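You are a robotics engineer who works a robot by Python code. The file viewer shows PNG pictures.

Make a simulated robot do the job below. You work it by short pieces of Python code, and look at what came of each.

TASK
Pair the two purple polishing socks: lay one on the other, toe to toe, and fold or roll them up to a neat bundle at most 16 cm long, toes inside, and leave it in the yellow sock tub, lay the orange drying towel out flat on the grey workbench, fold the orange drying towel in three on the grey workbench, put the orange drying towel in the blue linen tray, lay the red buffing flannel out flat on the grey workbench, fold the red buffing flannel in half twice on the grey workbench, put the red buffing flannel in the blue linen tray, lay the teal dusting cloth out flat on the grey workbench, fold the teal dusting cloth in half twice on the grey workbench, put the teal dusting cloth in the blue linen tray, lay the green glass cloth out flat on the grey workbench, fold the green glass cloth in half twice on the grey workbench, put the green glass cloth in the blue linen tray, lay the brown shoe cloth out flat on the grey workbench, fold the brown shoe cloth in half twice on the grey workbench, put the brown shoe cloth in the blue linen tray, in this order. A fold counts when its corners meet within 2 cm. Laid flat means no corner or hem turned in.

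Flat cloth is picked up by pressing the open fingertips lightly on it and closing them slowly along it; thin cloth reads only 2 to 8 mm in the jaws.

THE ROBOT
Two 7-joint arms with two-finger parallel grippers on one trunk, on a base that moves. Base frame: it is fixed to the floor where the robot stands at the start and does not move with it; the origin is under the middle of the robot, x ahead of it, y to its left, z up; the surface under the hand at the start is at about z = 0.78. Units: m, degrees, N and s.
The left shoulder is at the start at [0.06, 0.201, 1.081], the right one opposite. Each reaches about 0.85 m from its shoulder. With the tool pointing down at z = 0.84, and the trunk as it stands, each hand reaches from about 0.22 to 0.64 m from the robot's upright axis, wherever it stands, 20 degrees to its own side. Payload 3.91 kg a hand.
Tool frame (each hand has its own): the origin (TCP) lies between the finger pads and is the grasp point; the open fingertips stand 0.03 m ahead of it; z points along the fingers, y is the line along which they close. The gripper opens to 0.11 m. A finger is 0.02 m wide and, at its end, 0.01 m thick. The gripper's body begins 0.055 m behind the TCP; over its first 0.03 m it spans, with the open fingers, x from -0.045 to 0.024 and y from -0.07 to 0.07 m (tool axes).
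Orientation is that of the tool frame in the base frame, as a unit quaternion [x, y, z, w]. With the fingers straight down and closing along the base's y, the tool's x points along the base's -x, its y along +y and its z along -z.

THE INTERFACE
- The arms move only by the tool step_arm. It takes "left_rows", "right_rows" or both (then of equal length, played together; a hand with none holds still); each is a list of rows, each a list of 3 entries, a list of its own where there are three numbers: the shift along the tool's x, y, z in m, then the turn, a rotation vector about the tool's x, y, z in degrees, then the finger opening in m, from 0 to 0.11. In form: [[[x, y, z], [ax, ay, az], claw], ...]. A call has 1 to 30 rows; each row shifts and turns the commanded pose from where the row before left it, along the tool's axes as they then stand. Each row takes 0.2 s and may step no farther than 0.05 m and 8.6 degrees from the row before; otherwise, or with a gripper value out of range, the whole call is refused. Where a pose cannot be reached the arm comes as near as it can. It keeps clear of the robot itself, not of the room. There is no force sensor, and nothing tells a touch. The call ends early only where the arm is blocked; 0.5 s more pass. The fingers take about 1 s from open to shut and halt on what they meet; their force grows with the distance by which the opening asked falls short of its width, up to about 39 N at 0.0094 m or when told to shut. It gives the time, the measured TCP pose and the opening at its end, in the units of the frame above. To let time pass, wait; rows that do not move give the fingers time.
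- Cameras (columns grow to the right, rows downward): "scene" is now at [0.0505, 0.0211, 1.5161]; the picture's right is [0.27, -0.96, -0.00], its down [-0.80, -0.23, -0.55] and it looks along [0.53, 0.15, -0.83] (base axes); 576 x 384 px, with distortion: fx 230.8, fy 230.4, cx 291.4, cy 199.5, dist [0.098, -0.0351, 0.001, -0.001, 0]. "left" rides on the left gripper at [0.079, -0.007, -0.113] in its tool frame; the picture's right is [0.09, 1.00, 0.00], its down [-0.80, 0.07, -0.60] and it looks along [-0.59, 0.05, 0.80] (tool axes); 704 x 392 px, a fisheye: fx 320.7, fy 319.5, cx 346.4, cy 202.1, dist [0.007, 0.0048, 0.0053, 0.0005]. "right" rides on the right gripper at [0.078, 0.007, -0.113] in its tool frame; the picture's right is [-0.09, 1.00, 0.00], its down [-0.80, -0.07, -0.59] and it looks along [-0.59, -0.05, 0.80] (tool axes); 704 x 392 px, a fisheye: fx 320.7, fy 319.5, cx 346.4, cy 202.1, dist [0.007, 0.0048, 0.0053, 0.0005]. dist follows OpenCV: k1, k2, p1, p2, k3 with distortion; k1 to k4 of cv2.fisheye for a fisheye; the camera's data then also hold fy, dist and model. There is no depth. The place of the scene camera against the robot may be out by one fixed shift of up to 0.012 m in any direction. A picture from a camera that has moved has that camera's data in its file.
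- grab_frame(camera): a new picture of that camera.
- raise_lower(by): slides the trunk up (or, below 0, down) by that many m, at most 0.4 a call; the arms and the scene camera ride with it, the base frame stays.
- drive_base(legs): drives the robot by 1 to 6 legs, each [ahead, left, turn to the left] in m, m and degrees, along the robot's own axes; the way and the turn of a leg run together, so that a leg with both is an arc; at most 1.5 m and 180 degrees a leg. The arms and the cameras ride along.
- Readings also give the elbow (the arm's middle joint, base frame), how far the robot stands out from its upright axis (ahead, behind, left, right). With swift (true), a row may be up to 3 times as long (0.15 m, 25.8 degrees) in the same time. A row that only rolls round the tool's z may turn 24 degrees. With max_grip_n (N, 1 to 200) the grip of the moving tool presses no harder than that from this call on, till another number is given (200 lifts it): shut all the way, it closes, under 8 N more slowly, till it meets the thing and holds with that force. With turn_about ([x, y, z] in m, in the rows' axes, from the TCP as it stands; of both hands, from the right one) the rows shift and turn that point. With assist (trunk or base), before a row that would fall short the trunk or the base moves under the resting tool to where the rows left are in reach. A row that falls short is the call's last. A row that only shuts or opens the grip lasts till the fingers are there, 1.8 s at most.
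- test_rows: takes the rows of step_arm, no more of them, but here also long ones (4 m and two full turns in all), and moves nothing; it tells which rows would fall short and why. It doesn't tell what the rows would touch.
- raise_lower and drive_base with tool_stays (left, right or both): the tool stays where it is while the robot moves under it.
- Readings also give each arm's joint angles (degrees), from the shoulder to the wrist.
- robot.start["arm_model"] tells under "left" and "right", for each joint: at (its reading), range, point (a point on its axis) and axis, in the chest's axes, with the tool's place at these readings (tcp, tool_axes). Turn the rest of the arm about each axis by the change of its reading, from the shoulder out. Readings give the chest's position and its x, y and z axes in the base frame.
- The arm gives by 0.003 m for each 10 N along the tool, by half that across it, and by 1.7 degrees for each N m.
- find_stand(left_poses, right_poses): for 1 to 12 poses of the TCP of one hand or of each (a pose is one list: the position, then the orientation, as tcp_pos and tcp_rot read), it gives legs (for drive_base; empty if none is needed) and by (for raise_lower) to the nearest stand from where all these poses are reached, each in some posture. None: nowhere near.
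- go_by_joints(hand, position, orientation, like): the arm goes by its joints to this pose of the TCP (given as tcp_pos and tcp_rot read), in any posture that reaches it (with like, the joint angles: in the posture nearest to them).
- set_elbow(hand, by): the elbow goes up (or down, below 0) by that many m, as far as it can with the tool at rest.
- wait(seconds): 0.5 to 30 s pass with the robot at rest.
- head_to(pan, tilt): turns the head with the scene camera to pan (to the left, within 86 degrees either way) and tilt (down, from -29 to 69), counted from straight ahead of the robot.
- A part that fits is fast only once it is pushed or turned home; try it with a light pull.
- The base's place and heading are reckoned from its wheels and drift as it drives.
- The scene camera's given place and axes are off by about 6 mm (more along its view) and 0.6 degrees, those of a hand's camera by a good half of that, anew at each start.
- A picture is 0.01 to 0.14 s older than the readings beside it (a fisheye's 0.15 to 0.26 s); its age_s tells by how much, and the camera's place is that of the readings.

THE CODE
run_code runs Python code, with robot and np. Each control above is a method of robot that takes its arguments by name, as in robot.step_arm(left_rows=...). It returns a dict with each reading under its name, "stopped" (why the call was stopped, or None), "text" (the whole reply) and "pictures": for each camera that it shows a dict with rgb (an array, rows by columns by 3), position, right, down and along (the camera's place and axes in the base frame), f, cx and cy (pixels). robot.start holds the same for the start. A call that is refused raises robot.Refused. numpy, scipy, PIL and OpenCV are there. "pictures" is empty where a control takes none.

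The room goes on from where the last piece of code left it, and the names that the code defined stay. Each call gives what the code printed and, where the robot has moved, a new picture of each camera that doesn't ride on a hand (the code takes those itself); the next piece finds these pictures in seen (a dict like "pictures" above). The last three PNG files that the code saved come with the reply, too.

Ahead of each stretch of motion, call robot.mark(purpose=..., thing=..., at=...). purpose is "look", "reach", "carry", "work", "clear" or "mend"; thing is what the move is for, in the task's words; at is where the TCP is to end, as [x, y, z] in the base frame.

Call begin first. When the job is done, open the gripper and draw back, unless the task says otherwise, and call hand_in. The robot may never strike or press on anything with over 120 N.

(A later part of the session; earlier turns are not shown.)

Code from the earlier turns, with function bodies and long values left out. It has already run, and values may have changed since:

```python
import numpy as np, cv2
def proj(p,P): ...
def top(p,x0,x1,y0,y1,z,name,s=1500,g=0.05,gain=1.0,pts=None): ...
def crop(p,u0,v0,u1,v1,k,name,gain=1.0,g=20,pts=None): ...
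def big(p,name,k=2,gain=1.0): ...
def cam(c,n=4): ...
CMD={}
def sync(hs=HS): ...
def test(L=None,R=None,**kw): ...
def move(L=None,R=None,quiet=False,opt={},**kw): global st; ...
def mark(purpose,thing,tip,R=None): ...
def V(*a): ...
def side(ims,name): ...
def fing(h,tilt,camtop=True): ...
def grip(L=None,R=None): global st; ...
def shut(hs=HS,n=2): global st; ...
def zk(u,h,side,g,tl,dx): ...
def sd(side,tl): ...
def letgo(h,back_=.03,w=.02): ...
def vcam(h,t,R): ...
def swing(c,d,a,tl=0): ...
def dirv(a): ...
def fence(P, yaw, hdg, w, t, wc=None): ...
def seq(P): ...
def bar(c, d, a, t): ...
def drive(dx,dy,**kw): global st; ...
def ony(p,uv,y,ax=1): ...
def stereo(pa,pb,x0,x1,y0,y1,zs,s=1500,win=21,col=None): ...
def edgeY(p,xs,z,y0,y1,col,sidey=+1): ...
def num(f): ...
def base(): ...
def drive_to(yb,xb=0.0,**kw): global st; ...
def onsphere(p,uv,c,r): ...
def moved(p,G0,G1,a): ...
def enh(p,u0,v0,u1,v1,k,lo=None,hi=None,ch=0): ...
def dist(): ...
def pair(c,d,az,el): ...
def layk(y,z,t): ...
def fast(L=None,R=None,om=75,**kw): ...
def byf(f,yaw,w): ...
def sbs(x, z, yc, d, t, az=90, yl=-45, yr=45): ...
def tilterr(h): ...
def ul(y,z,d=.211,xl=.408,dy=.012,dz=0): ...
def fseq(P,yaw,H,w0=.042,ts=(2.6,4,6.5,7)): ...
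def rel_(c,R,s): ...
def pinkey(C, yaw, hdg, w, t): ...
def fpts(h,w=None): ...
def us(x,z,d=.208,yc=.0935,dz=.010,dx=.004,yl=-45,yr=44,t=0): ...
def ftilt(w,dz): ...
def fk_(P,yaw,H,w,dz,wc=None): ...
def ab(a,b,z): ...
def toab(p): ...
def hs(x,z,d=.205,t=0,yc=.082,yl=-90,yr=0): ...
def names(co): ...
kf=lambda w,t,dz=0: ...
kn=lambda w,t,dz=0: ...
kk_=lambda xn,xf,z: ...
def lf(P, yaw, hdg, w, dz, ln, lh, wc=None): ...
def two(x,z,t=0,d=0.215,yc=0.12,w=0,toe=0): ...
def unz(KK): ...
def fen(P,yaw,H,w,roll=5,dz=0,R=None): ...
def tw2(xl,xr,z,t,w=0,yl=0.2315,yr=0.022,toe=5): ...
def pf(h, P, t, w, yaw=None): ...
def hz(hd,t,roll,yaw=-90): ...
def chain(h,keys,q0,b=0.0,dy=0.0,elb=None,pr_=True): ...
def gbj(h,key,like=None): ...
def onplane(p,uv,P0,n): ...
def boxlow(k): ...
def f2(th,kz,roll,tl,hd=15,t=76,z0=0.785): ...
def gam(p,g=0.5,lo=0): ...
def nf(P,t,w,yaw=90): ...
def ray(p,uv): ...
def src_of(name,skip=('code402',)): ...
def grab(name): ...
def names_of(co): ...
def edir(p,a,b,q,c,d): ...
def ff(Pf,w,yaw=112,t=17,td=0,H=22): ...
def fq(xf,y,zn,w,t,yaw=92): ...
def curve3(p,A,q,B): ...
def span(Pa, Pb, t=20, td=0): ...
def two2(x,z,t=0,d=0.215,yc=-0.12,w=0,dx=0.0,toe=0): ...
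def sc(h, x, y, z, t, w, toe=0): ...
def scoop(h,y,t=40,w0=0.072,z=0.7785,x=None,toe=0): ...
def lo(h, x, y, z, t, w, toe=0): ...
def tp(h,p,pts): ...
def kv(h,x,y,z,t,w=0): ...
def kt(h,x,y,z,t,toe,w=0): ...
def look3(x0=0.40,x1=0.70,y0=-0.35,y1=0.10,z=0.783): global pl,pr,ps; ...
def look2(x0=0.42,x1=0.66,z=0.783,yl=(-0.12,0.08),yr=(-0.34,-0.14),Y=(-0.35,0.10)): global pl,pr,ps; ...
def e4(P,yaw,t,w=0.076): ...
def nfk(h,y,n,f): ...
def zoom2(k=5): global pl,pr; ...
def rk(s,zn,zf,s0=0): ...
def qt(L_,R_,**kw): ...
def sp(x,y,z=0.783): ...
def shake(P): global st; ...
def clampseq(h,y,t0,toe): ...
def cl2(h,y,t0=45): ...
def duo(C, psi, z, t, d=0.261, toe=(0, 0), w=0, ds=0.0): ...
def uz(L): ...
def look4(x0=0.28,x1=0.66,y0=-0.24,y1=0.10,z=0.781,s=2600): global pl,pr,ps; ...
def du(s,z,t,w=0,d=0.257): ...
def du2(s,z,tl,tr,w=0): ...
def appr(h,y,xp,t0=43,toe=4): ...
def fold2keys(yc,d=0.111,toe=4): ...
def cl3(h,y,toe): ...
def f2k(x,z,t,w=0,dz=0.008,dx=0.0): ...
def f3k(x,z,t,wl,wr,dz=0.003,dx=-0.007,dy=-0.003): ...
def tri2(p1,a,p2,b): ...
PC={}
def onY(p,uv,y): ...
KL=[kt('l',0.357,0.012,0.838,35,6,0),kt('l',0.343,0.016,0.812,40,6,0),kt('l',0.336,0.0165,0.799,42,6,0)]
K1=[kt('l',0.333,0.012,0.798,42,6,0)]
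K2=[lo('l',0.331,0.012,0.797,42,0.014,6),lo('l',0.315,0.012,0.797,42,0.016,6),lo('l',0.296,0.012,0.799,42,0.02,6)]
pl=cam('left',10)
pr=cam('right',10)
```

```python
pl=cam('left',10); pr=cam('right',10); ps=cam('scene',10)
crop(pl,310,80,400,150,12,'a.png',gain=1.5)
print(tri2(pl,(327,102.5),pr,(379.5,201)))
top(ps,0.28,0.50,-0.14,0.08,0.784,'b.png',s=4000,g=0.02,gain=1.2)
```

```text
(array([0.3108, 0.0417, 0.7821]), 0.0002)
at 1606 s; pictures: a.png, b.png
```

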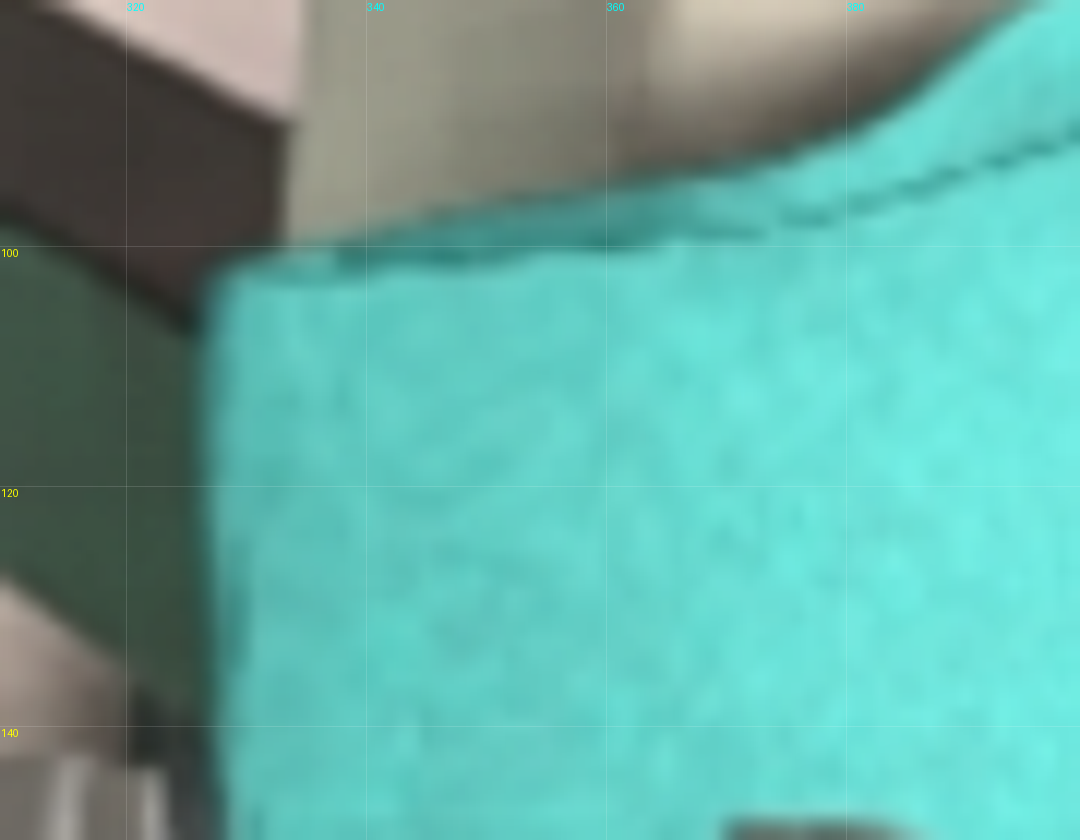

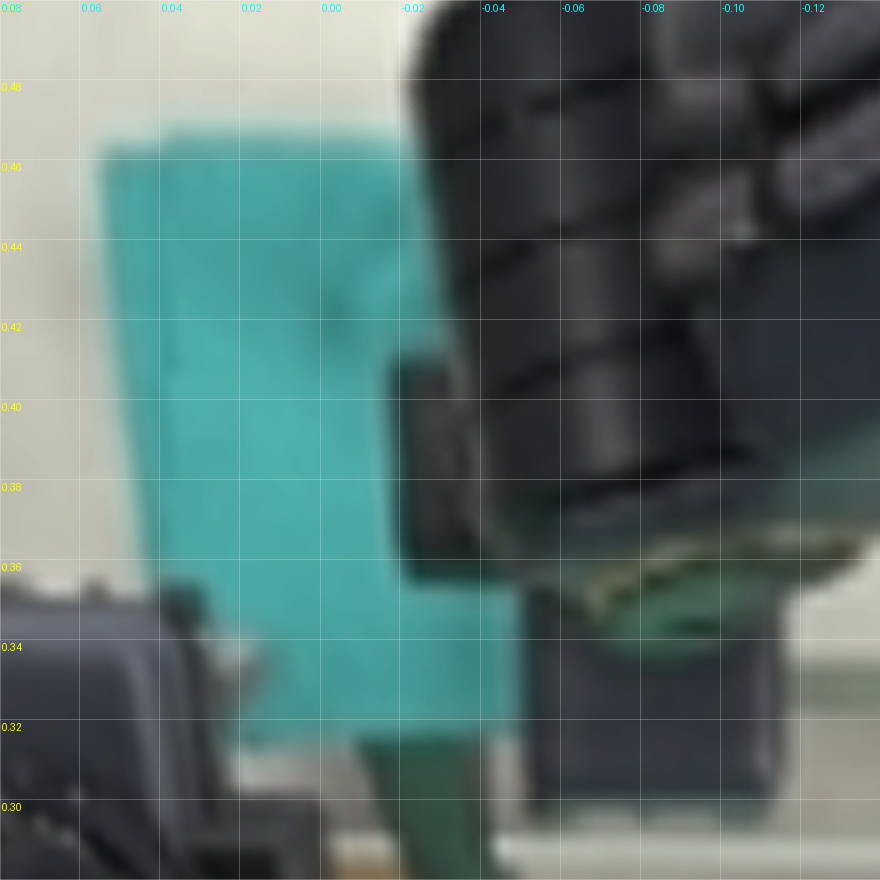

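```python
robot.wait(seconds=0.7)
pl=cam('left',10); pr=cam('right',10)
crop(pl,300,80,400,150,12,'a.png',gain=1.5)
crop(pr,340,165,410,220,14,'b.png',gain=1.3)
for n in PC: print(n,np.round(proj(pl,PC[n][0]),1),np.round(proj(pr,PC[n][0]),1))
```

```text
top [312.  112.5] [383.2 185.7]
third [308.8 127. ] [384.1 176.8]
second [327.7 108.6] [373.7 187.3]
bottom [341.8 101.3] [364.  188.6]
at 1607 s; pictures: scene, a.png, b.png
```

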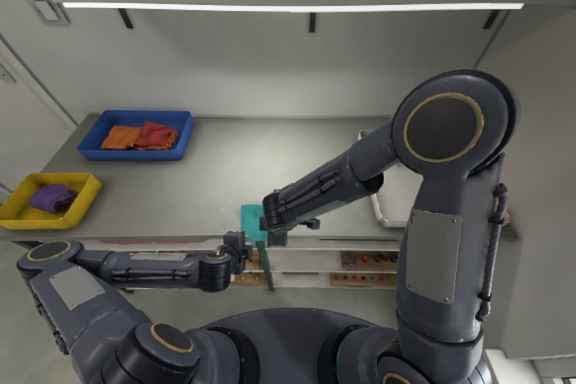

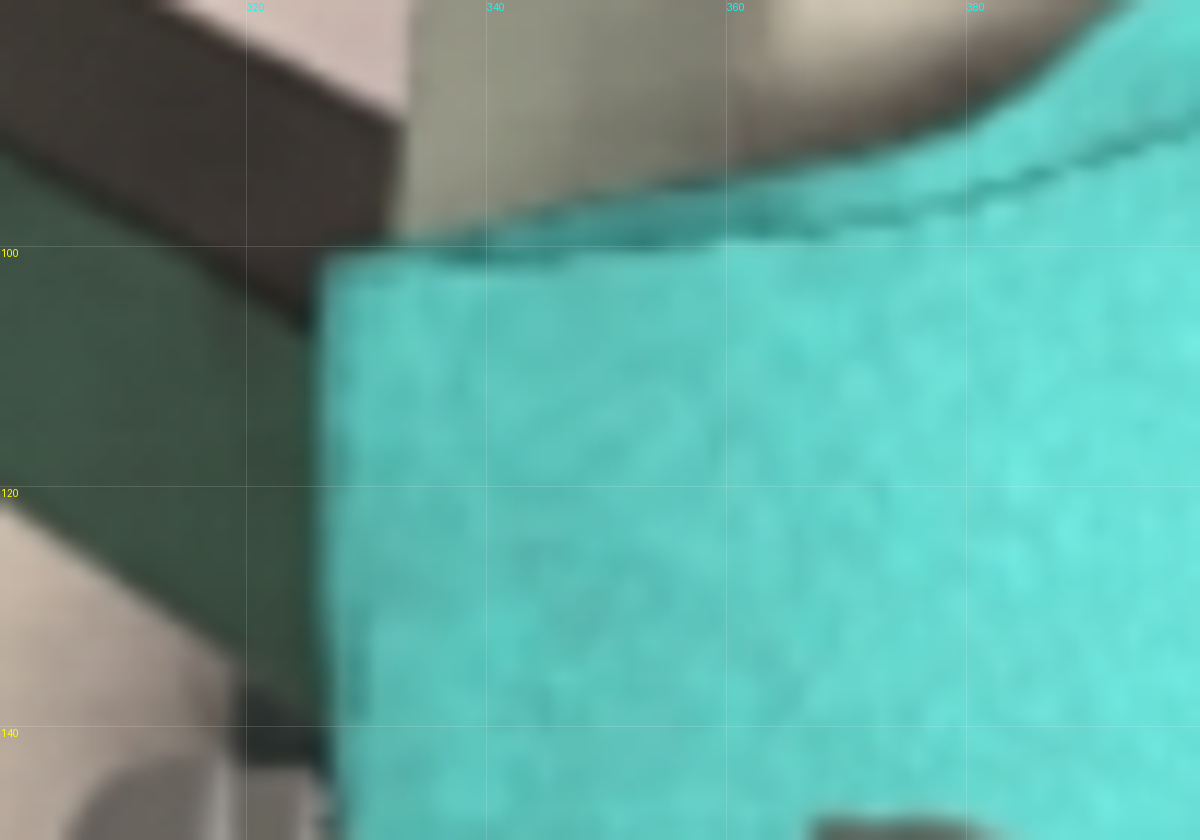

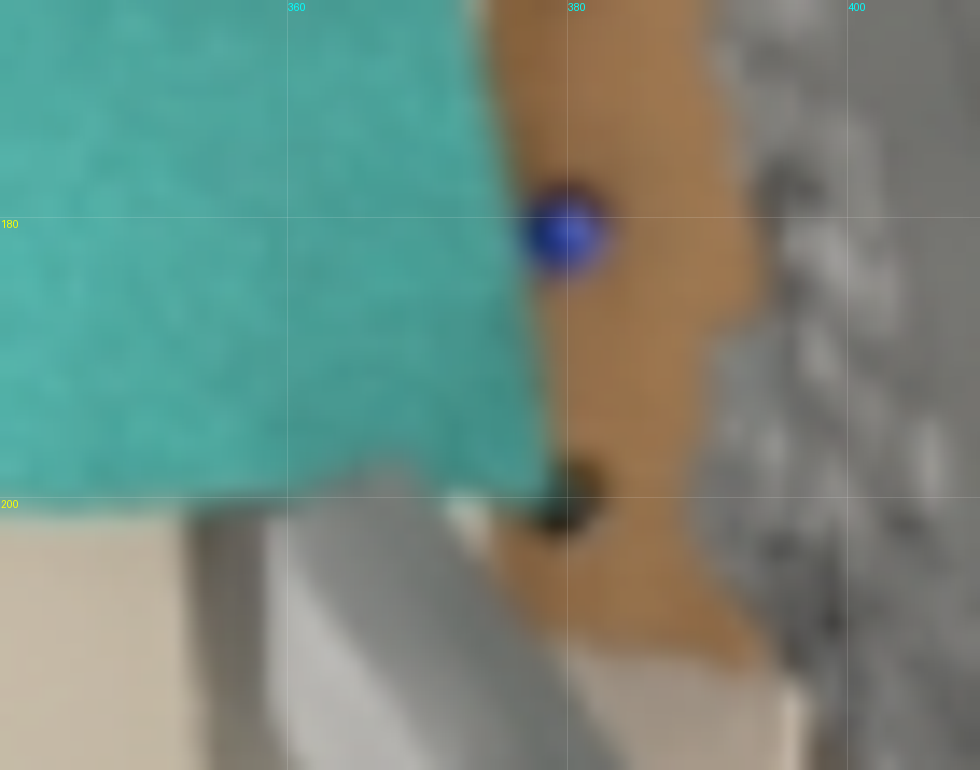

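```python
def hi(h,x,y,z,t,w,toe=0):
    # key from the upper finger's inner tip edge
    a=np.radians(t); return lo(h,x-w*np.cos(a),y,z-w*np.sin(a),t,w,toe)
for t in (42,40,38):
    K1=[lo('l',0.283,0.010,0.775,t,0.06,6),hi('l',0.365,0.008,0.803,t,0.095,3),hi('l',0.388,0.008,0.792,t,0.095,0)]
    K2=[hi('l',0.388,0.008,0.7815,t,0.095,0)]
    K3=[hi('l',0.369,0.008,0.7815,t,0.095,0)]
    K4=[lo('l',0.315,0.008,0.726,t,0.108,0),lo('l',0.330,0.008,0.730,t,0.108,0),lo('l',0.330,0.008,0.768,t,0.07,0),lo('l',0.330,0.008,0.79,t,0.045,0)]
    print(t,qt(K1+K2+K3+K4,None))
```

```text
42 (True, 'test 11 every row is in reach\n')
40 (True, 'test 11 every row is in reach\n')
38 (True, 'test 11 every row is in reach\n')
at 1607 s; pictures: scene
```

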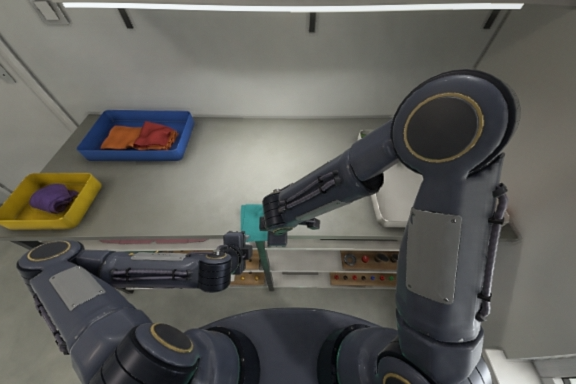

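```python
t=42
K1=[lo('l',0.283,0.010,0.775,t,0.06,6),hi('l',0.365,0.008,0.803,t,0.095,3),hi('l',0.388,0.008,0.792,t,0.095,0)]
K2=[hi('l',0.388,0.008,0.7825,t,0.095,0)]
K3=[hi('l',0.368,0.008,0.7825,t,0.095,0)]
K4=[lo('l',0.298,0.008,0.727,t,0.106,0)]
mark('reach','teal dusting cloth',K2[-1][0],K2[-1][1])
move(K1,None,v=0.10,quiet=True); move(K2,None,v=0.03)
mark('work','teal dusting cloth',K3[-1][0],K3[-1][1])
move(K3,None,v=0.03,quiet=True); move(K4,None,v=0.05)
pl=cam('left',8); pr=cam('right',6)
crop(pl,220,30,540,250,4,'a.png',gain=1.3)
top(pr,0.27,0.49,-0.14,0.08,0.784,'b.png',s=4000,g=0.02,gain=1.2)
```

```text
t 1609.5 rows 3
left tip [0.3544 0.013  0.7511] err mm [1.7 5.  0.3] deg 0.2 w 0.0951 q [50.2, 92.2, 48.6, 128.4, -163.9, 81.4, 4.6] elb [0.18 0.32 0.98]
t 1611.8 rows 3
left tip [0.3391 0.0128 0.7604] err mm [ 1.7  4.8 -2.1] deg 0.4 w 0.1059 q [45.2, 86.3, 44.3, 131.9, -161.8, 81.9, 13.3] elb [0.2  0.31 1.02]
at 1612 s; pictures: scene, a.png, b.png
```

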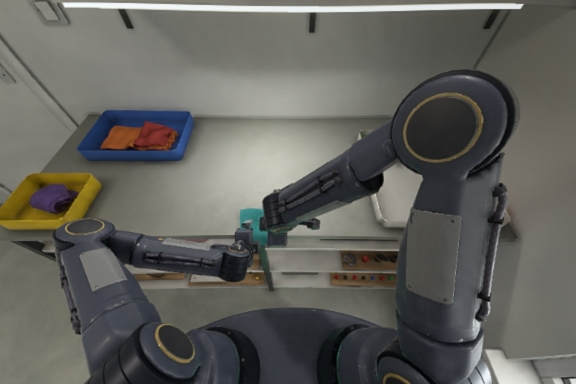

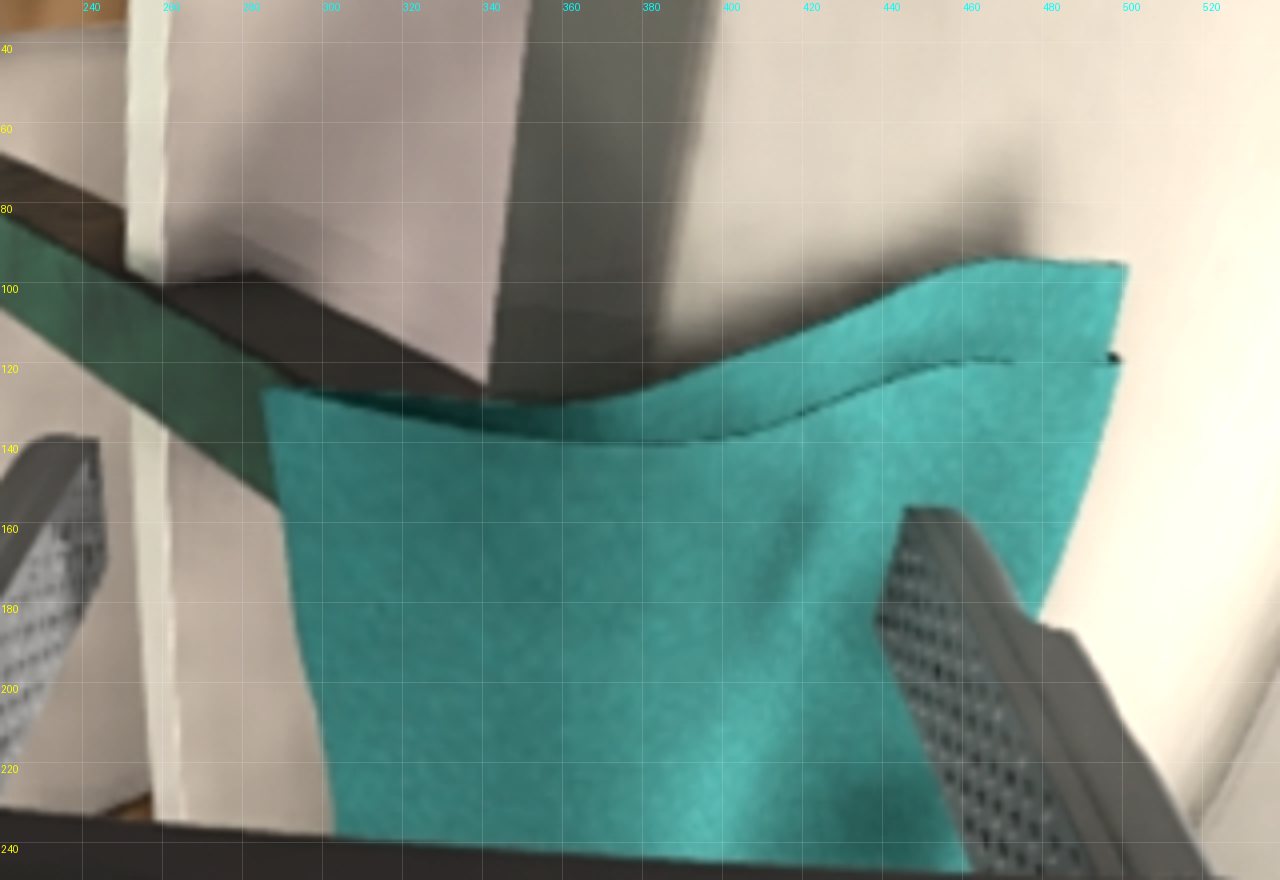

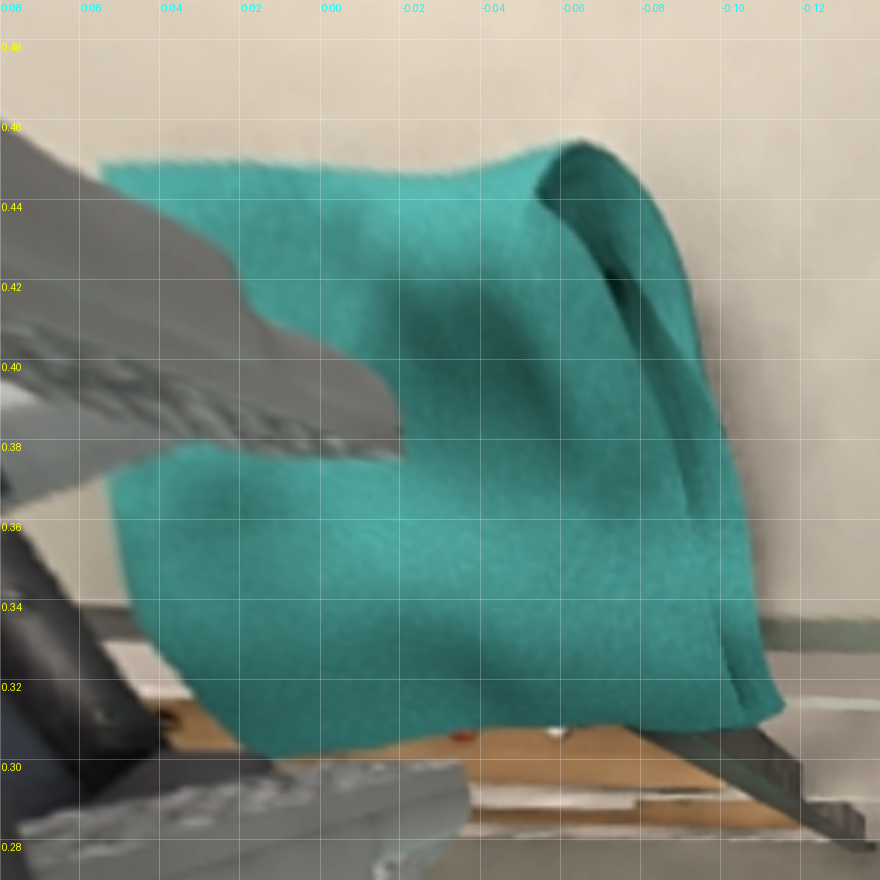

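```python
K5=[lo('l',0.315,0.008,0.720,t,0.11,0),lo('l',0.328,0.008,0.722,t,0.11,0),lo('l',0.320,0.008,0.737,t,0.10,0),lo('l',0.317,0.008,0.754,t,0.085,0),lo('l',0.320,0.008,0.771,t,0.06,0),lo('l',0.328,0.008,0.787,t,0.035,0)]
if test(K5,None):
    mark('reach','teal dusting cloth',K5[-1][0],K5[-1][1])
    move(K5,None,v=0.04)
    pl=cam('left',8); pr=cam('right',6)
    crop(pl,220,30,540,250,4,'a.png',gain=1.3)
    crop(pr,220,30,480,250,4,'b.png',gain=1.2)
```

```text
test 8 every row is in reach
t 1614.6 rows 12
left tip [0.3432 0.0117 0.7976] err mm [ 2.2  3.7 -1.2] deg 0.3 w 0.0348 q [43.9, 81.5, 50.1, 134.8, -154.6, 82.6, 12.5] elb [0.21 0.31 1.05]
at 1615 s; pictures: scene, a.png, b.png
```

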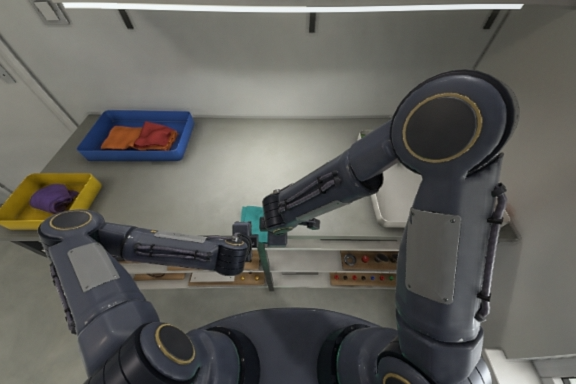

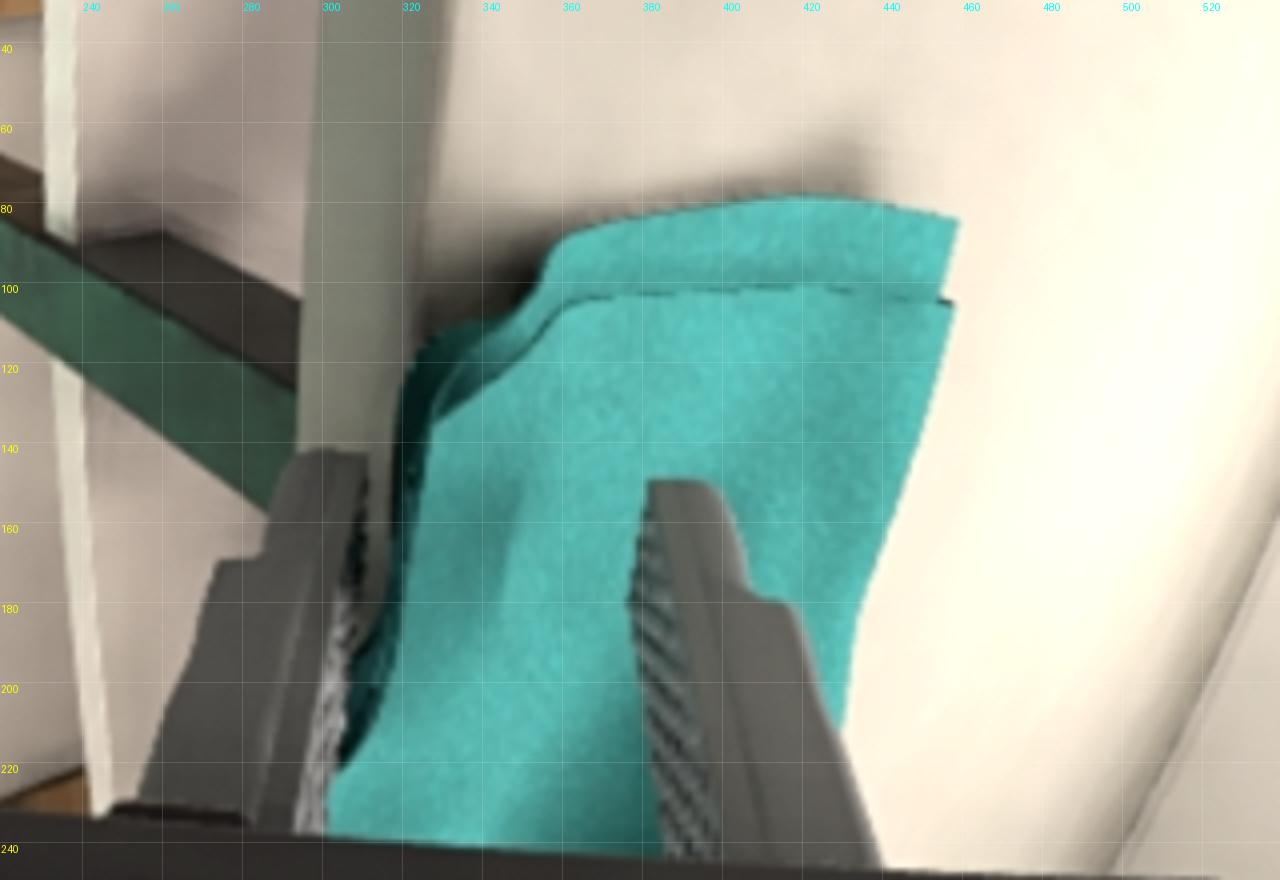

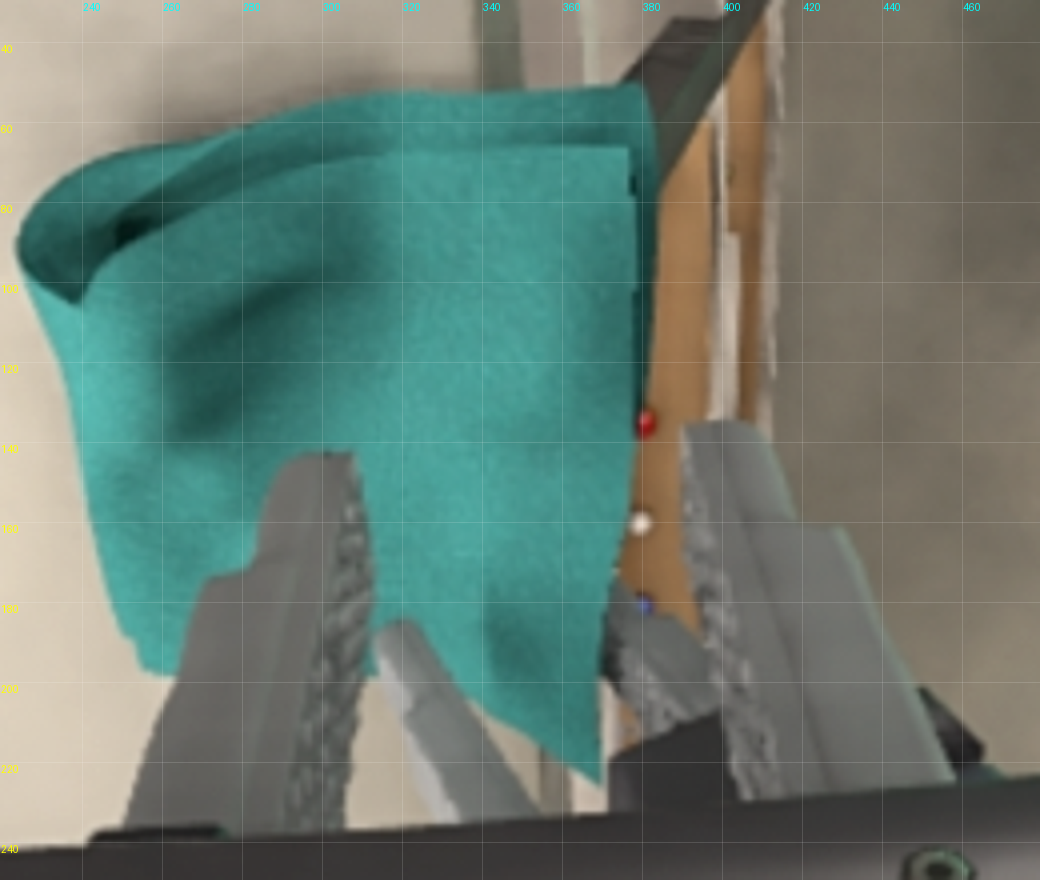

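```python
K6=[lo('l',0.329,0.008,0.790,t,0.014,0),lo('l',0.331,0.008,0.793,t,0.0,0)]
mark('reach','teal dusting cloth',K6[-1][0],K6[-1][1])
move(K6,None,v=0.025)
pl=cam('left',6); pr=cam('right',6)
crop(pl,220,30,540,250,4,'a.png',gain=1.3)
crop(pr,220,30,480,250,4,'b.png',gain=1.2)
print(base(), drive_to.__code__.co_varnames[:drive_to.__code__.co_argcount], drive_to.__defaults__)
```

```text
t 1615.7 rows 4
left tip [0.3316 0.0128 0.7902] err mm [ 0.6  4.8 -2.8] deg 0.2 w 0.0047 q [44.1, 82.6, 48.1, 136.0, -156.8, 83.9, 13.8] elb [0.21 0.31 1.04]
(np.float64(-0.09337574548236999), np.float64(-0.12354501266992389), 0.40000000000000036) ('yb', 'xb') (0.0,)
at 1616 s; pictures: scene, a.png, b.png
```

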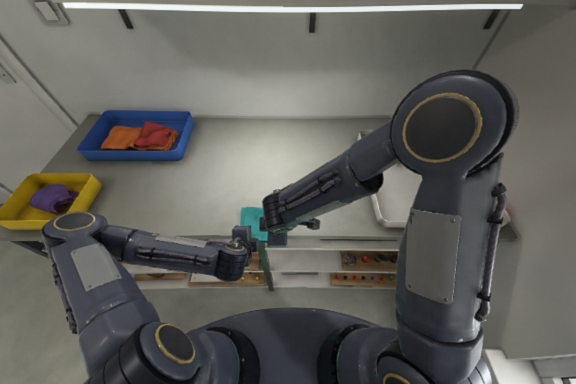

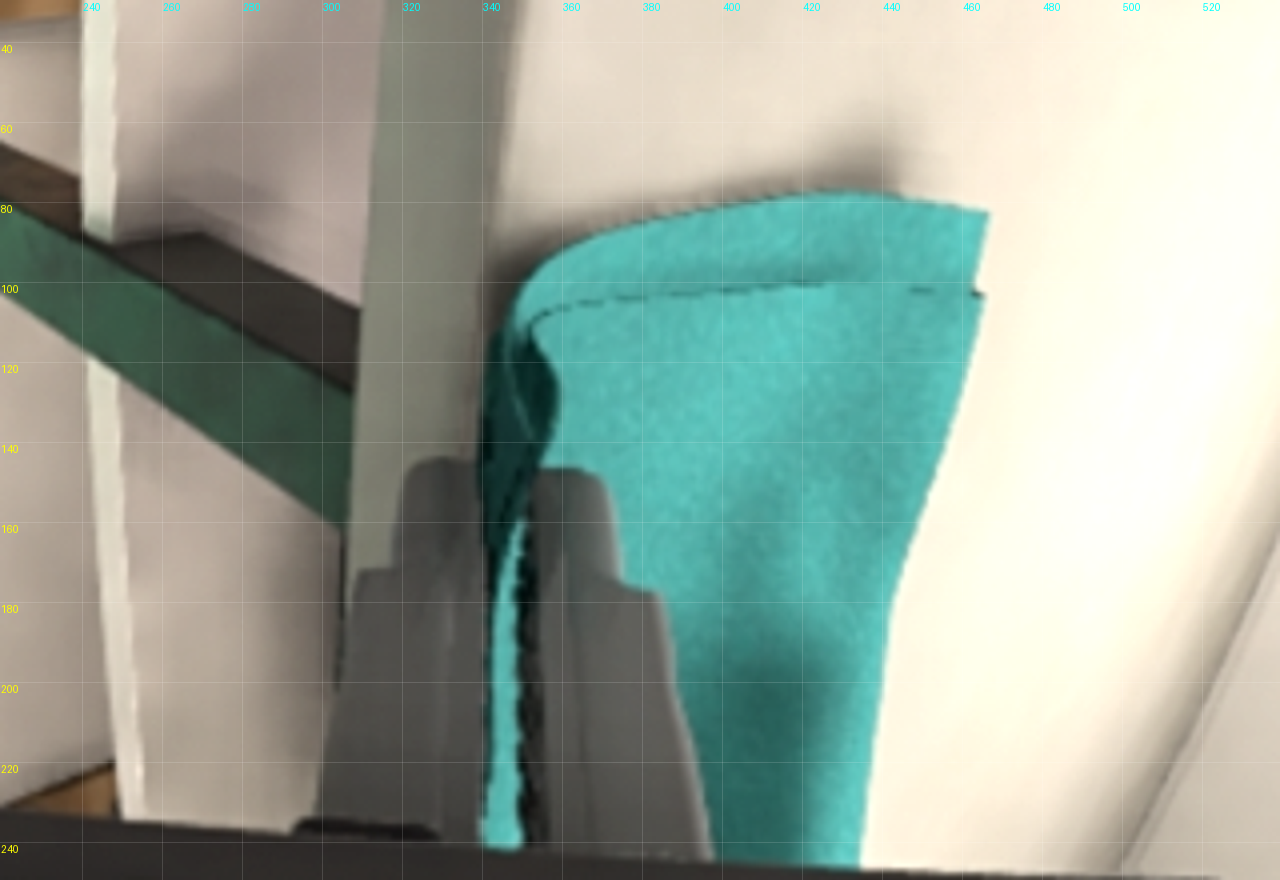

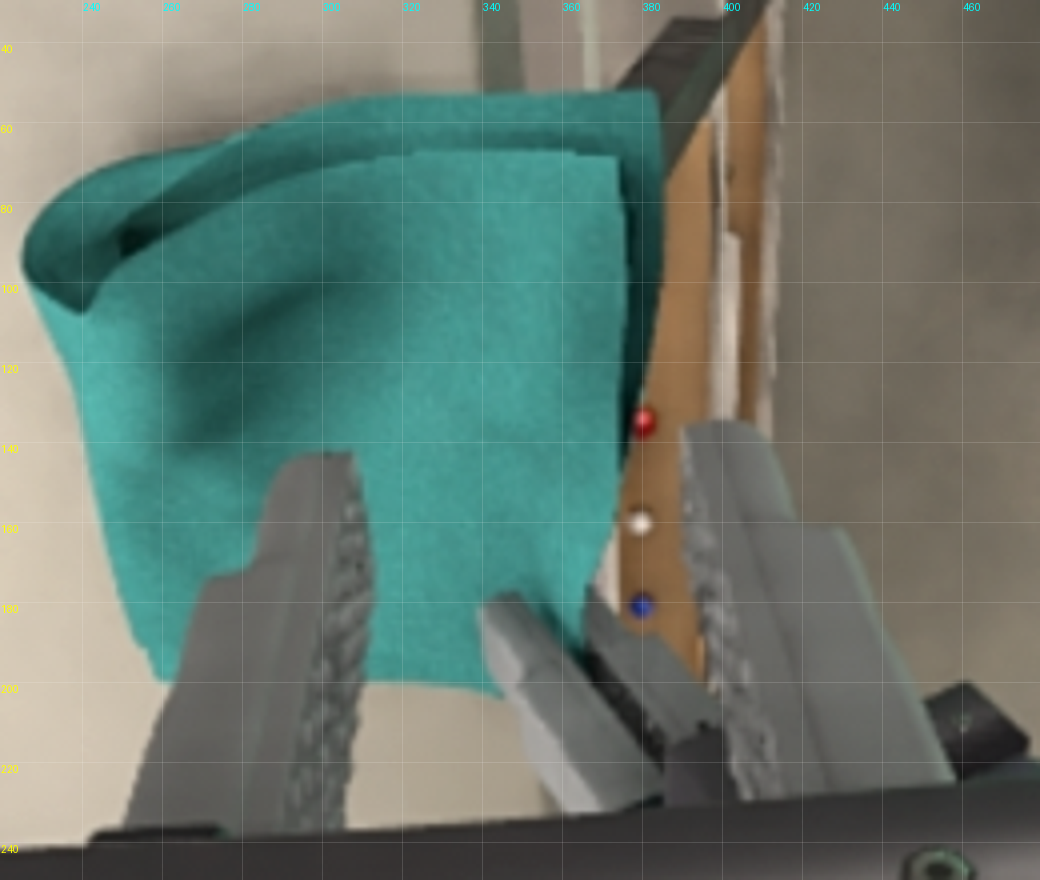

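```python
KL=[kt('l',0.345,0.008,0.825,44,0,0),kt('l',0.385,0.015,0.878,48,0,0),kt('l',0.43,0.04,0.93,52,0,0),kt('l',0.47,0.07,0.985,55,0,0)]
KR=[kt('r',0.30,-0.12,0.89,18,4,0.04),kt('r',0.30,-0.18,0.91,18,2,0.04),kt('r',0.31,-0.24,0.93,18,0,0.04),kt('r',0.32,-0.28,0.94,18,0,0.04)]
if test(KL,KR):
    mark('carry','teal dusting cloth',KL[-1][0],KL[-1][1])
    move(KL,KR,v=0.10)
    pl=cam('left',6); ps=cam('scene',6)
    crop(pl,150,0,600,260,3,'a.png',gain=1.3)
    u,v=np.ravel(proj(ps,V(0.48,0.03,0.93))); crop(ps,int(u)-45,int(v)-40,int(u)+45,int(v)+40,10,'b.png',gain=1.3)
```

```text
test 8 every row is in reach
t 1619.6 rows 14
left tip [0.4736 0.075  0.982 ] err mm [ 3.6  5.  -3. ] deg 0.5 w 0.0035 q [51.3, 58.5, 75.5, 122.0, -132.9, 63.6, -7.4] elb [0.14 0.35 1.17]
right tip [ 0.3184 -0.2774  0.9405] err mm [-1.6  2.6  0.5] deg 0.3 w 0.0399 q [-4.5, 18.7, 11.3, 127.2, -55.2, 33.2, -31.3] elb [ 0.08 -0.42  1.39]
at 1620 s; pictures: scene, a.png, b.png
```

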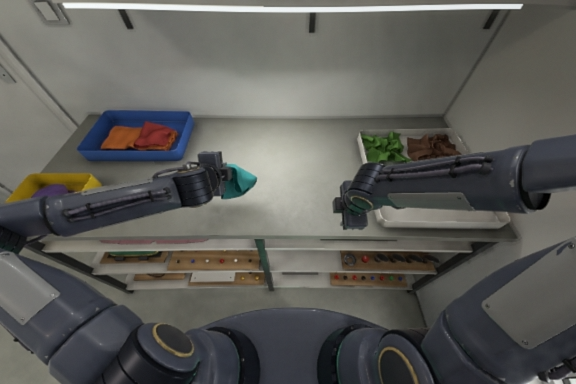

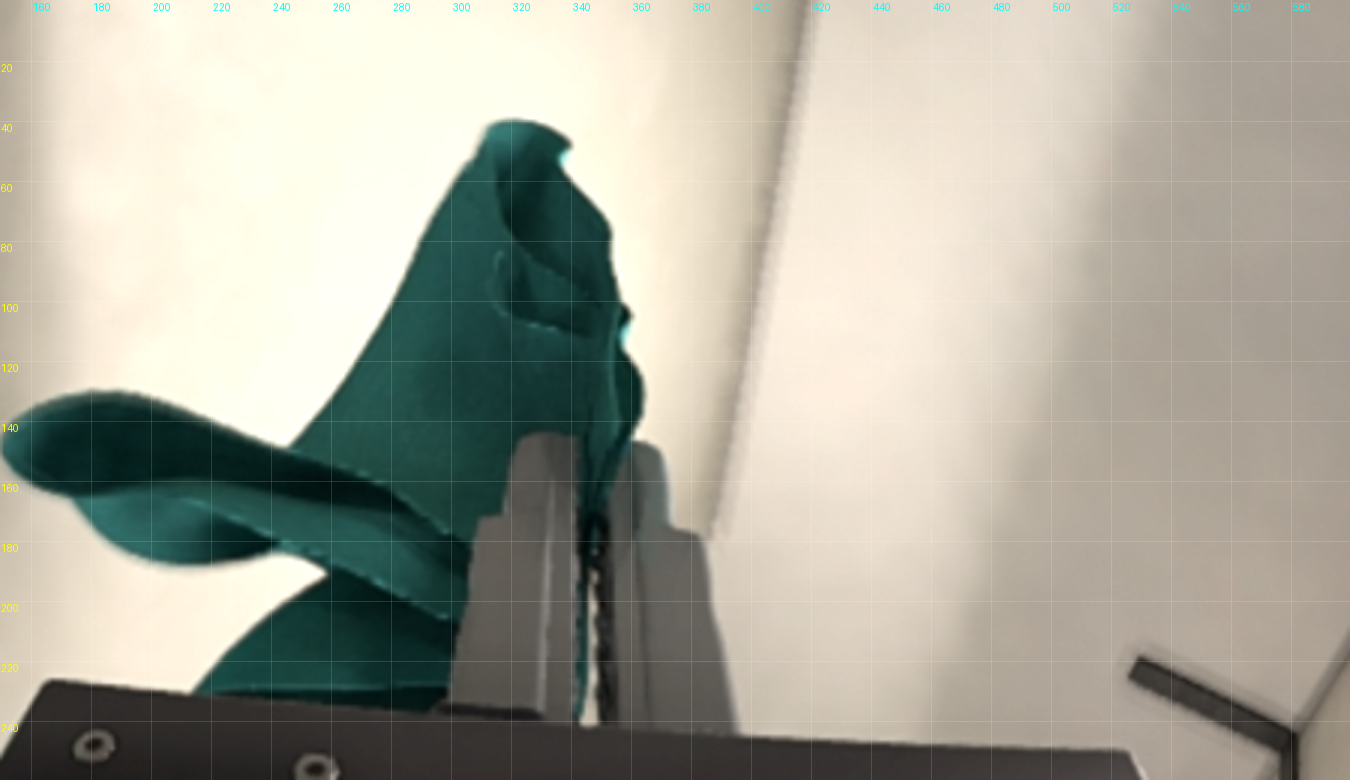

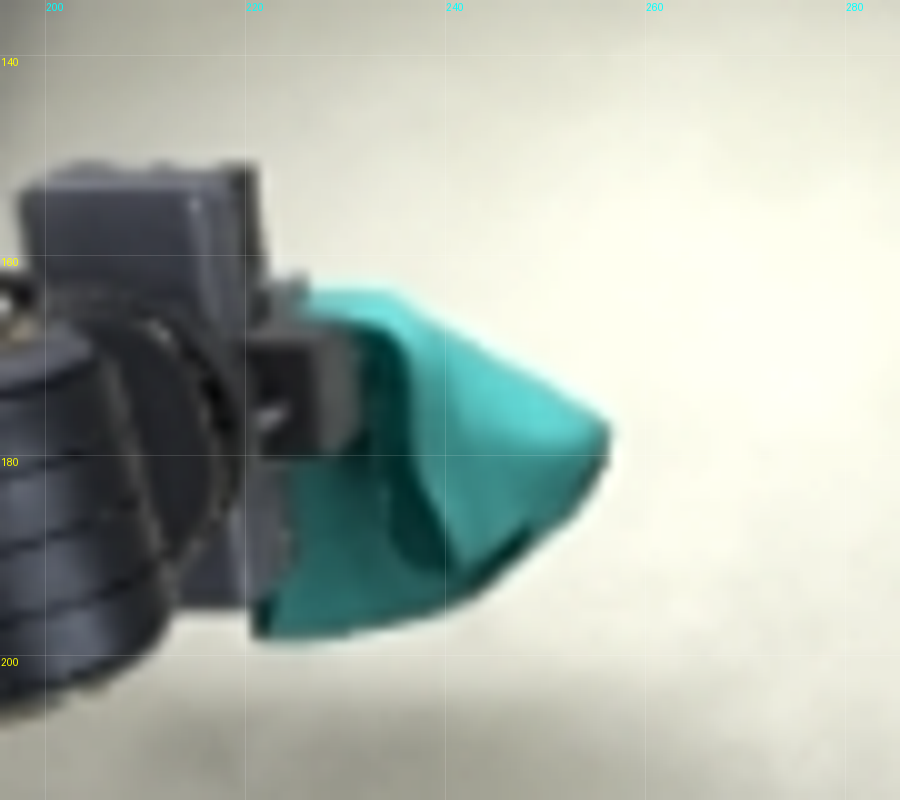

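```python
from scipy.spatial.transform import Rotation as Rot_
Rflat=kt('l',0,0,0,90,0,0)[1]
def dg(x,y,z,th,az,w=0):
    # jaws sloping down by th along azimuth az (deg, 0 = +x, negative = to the right)
    a=np.radians(az); ax=np.array([-np.sin(a),np.cos(a),0])
    return (V(x,y,z),Rot_.from_rotvec(ax*np.radians(th))*Rflat,w)
print(np.round(Rflat.as_matrix(),2)); print(np.round(dg(0,0,0,55,-45)[1].as_matrix(),2))
for th,az in ((55,-45),(70,-45),(85,-45),(70,-55)):
    print(th,az,qt([dg(0.50,0.09,0.99,th,az)],None))
```

```text
[[ 0.  0.  1.]
 [ 1.  0.  0.]
 [-0.  1. -0.]]
[[ 0.21  0.58  0.79]
 [ 0.79 -0.58  0.21]
 [ 0.58  0.57 -0.58]]
55 -45 (True, 'test 7 every row is in reach\n')
70 -45 (True, 'test 9 every row is in reach\n')
85 -45 (True, 'test 11 every row is in reach\n')
70 -55 (True, 'test 10 every row is in reach\n')
at 1620 s; pictures: scene
```

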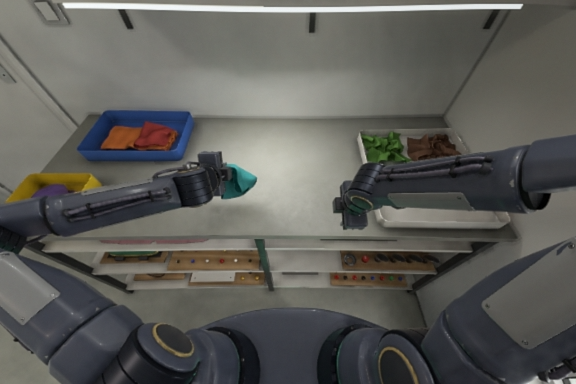

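```python
KL=[dg(0.50,0.09,0.99,78,-45)]
mark('carry','teal dusting cloth',KL[-1][0],KL[-1][1])
move(KL,None,v=0.10,om=25)
robot.wait(seconds=0.6)
pl=cam('left',6); ps=cam('scene',6); pr=cam('right',6)
crop(pl,150,0,600,260,3,'a.png',gain=1.3)
u,v=np.ravel(proj(ps,V(0.50,0.08,0.93))); crop(ps,int(u)-45,int(v)-40,int(u)+45,int(v)+40,10,'b.png',gain=1.3)
big(pr,2,'c.png') if False else None
```

```text
t 1623.0 rows 13
left tip [0.5028 0.0944 0.9855] err mm [ 2.8  4.4 -4.5] deg 0.6 w 0.0035 q [25.0, 51.5, 57.5, 102.4, -110.8, 80.8, -60.0] elb [0.21 0.25 1.24]
at 1624 s; pictures: scene, a.png, b.png
```

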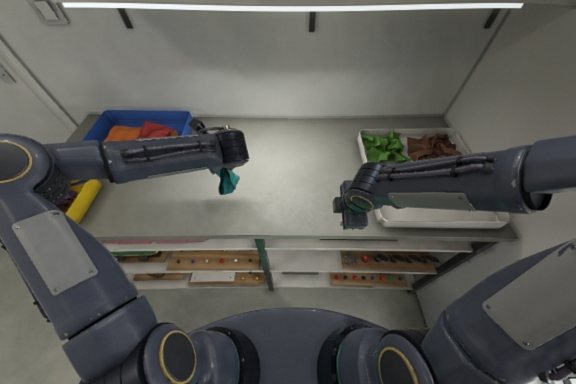

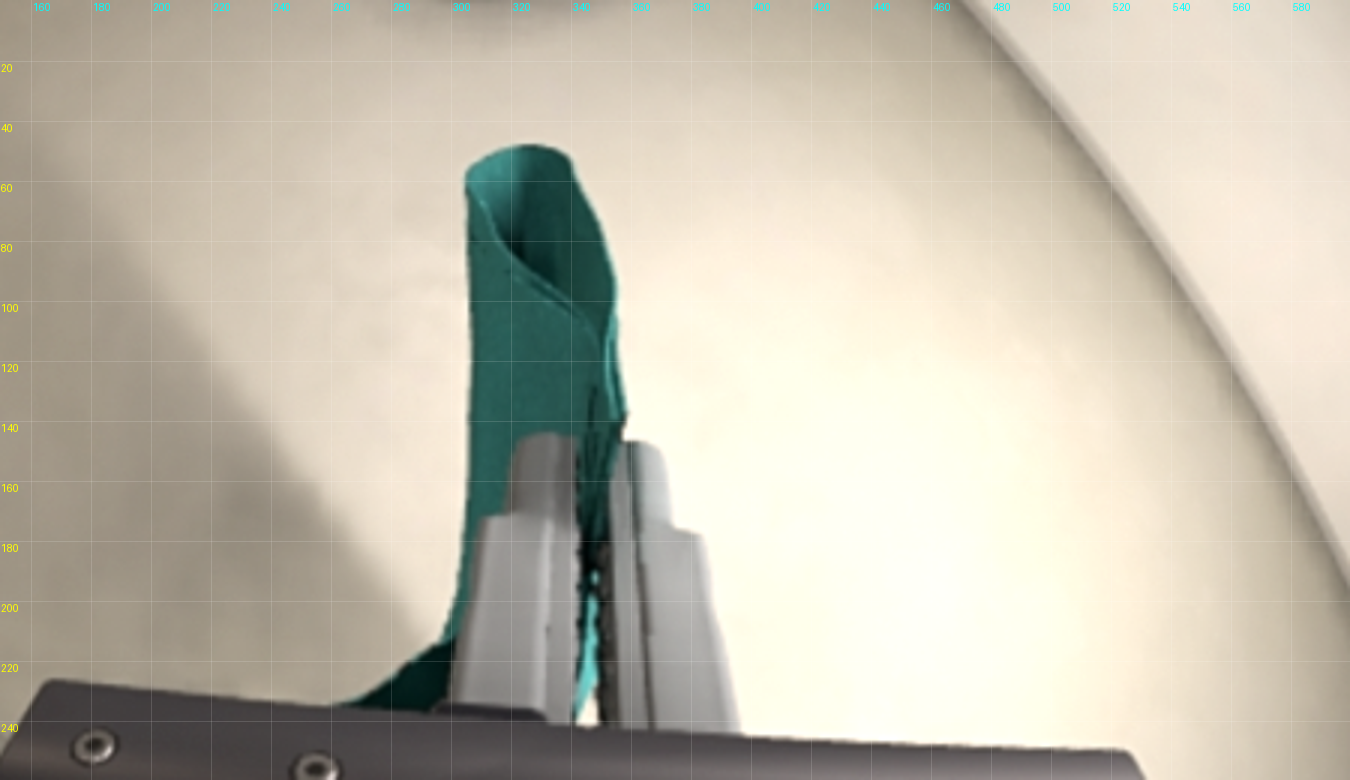

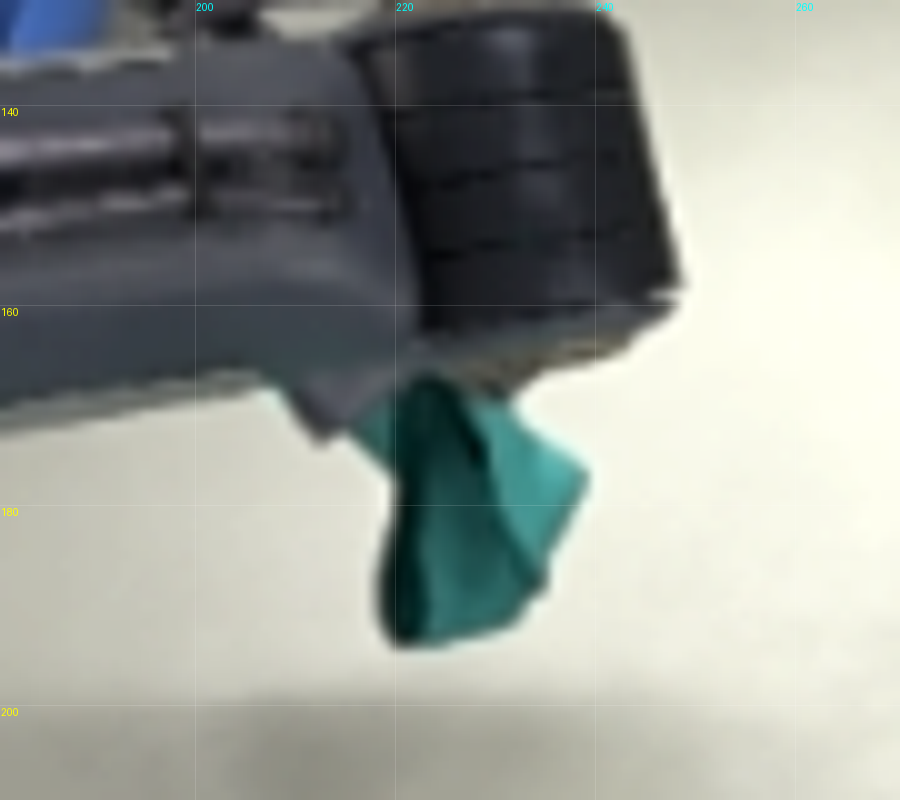

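```python
def trayp(X=0.80,Y=0.658,Z=0.80):
    return [dg(X-0.06,Y-0.09,Z+0.215,75,-45),dg(X+0.045,Y-0.095,Z+0.195,66,-45),dg(X+0.075,Y-0.09,Z+0.155,62,-45),dg(X+0.05,Y-0.055,Z+0.10,60,-38),dg(X+0.02,Y-0.02,Z+0.05,58,-20),dg(X,Y,Z+0.02,58,0)]
bx,by,_=base()
for yb in (0.30,0.38,0.46,0.54):
    sh=V(bx-0.008,by-yb,0)
    print(yb,qt([(k[0]+sh,k[1],k[2]) for k in trayp()],None))
```

```text
0.3 (True, 'test 16 every row is in reach\n')
0.38 (True, 'test 16 every row is in reach\n')
0.46 (False, 'test 17 left hand would fall short: row 9 (row 9: joint 4 at its end (1 is at the shoulder); short by 0.012 m and 1.0 degrees; another posture of the arm reaches the last pose; with assist the robot looks for a place from which the rows are in reach)\n')
0.54 (False, 'test 19 left hand would fall short: row 10, 11 (row 10: joint 4 at its end (1 is at the shoulder); short by 0.036 m and 3.0 degrees; another posture of the arm reaches the last pose; with assist the robot looks for a place from which the rows are in reach)\n')
at 1624 s; pictures: scene
```

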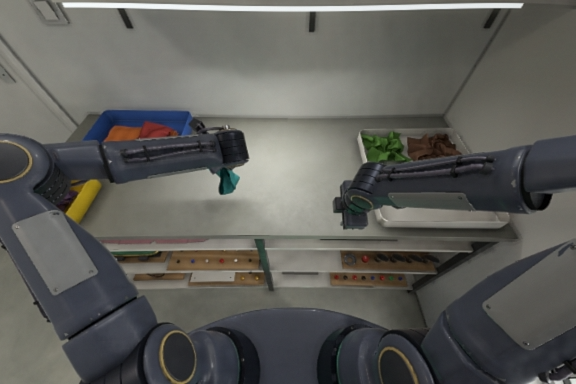

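```python
mark('carry','teal dusting cloth',V(0.60,0.515,0.99),CMD['left'][1])
r=drive_to(0.30,xb=0.006); sync()
print(base(),CMD['left'][0])
ps=cam('scene',8); pl=cam('left',6)
top(ps,0.66,1.0,0.30,0.75,0.80,'a.png',s=2400,g=0.05,gain=1.3)
side([pl['rgb']],'b.png')
```

```text
stopped None t 1626.6 base [0.0077 0.2983 0.4   ]
left tip [0.6014 0.5188 0.9871] err mm [ 2.8  4.4 -4.5] deg 0.6 w 0.0035 q [25.0, 51.5, 57.5, 102.4, -110.8, 80.8, -59.9] elb [0.3  0.68 1.24]
right tip [0.4168 0.147  0.9389] err mm [-1.8  2.4  0.5] deg 0.3 w 0.0399 q [-4.4, 18.5, 11.5, 127.1, -54.8, 33.5, -31.6] elb [ 0.18 -0.    1.38]
(np.float64(0.0077320254916318195), np.float64(0.298347424627391), 0.40000000000000036) [0.6014 0.5188 0.9871]
Traceback (most recent call last):
  File "code587", line 6, in <module>
    side([pl['rgb']],'b.png')
    ~~~~^^^^^^^^^^^^^^^^^^^^^
  File "code11", line 9, in side
    I=Image.new('RGB',(sum(i.width for i in ims),max(i.height for i in ims)));x=0
                       ~~~^^^^^^^^^^^^^^^^^^^^^^
  File "code11", line 9, in <genexpr>
    I=Image.new('RGB',(sum(i.width for i in ims),max(i.height for i in ims)));x=0
                           ^^^^^^^
AttributeError: 'numpy.ndarray' object has no attribute 'width'
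at 1627 s; pictures: scene, a.png
```

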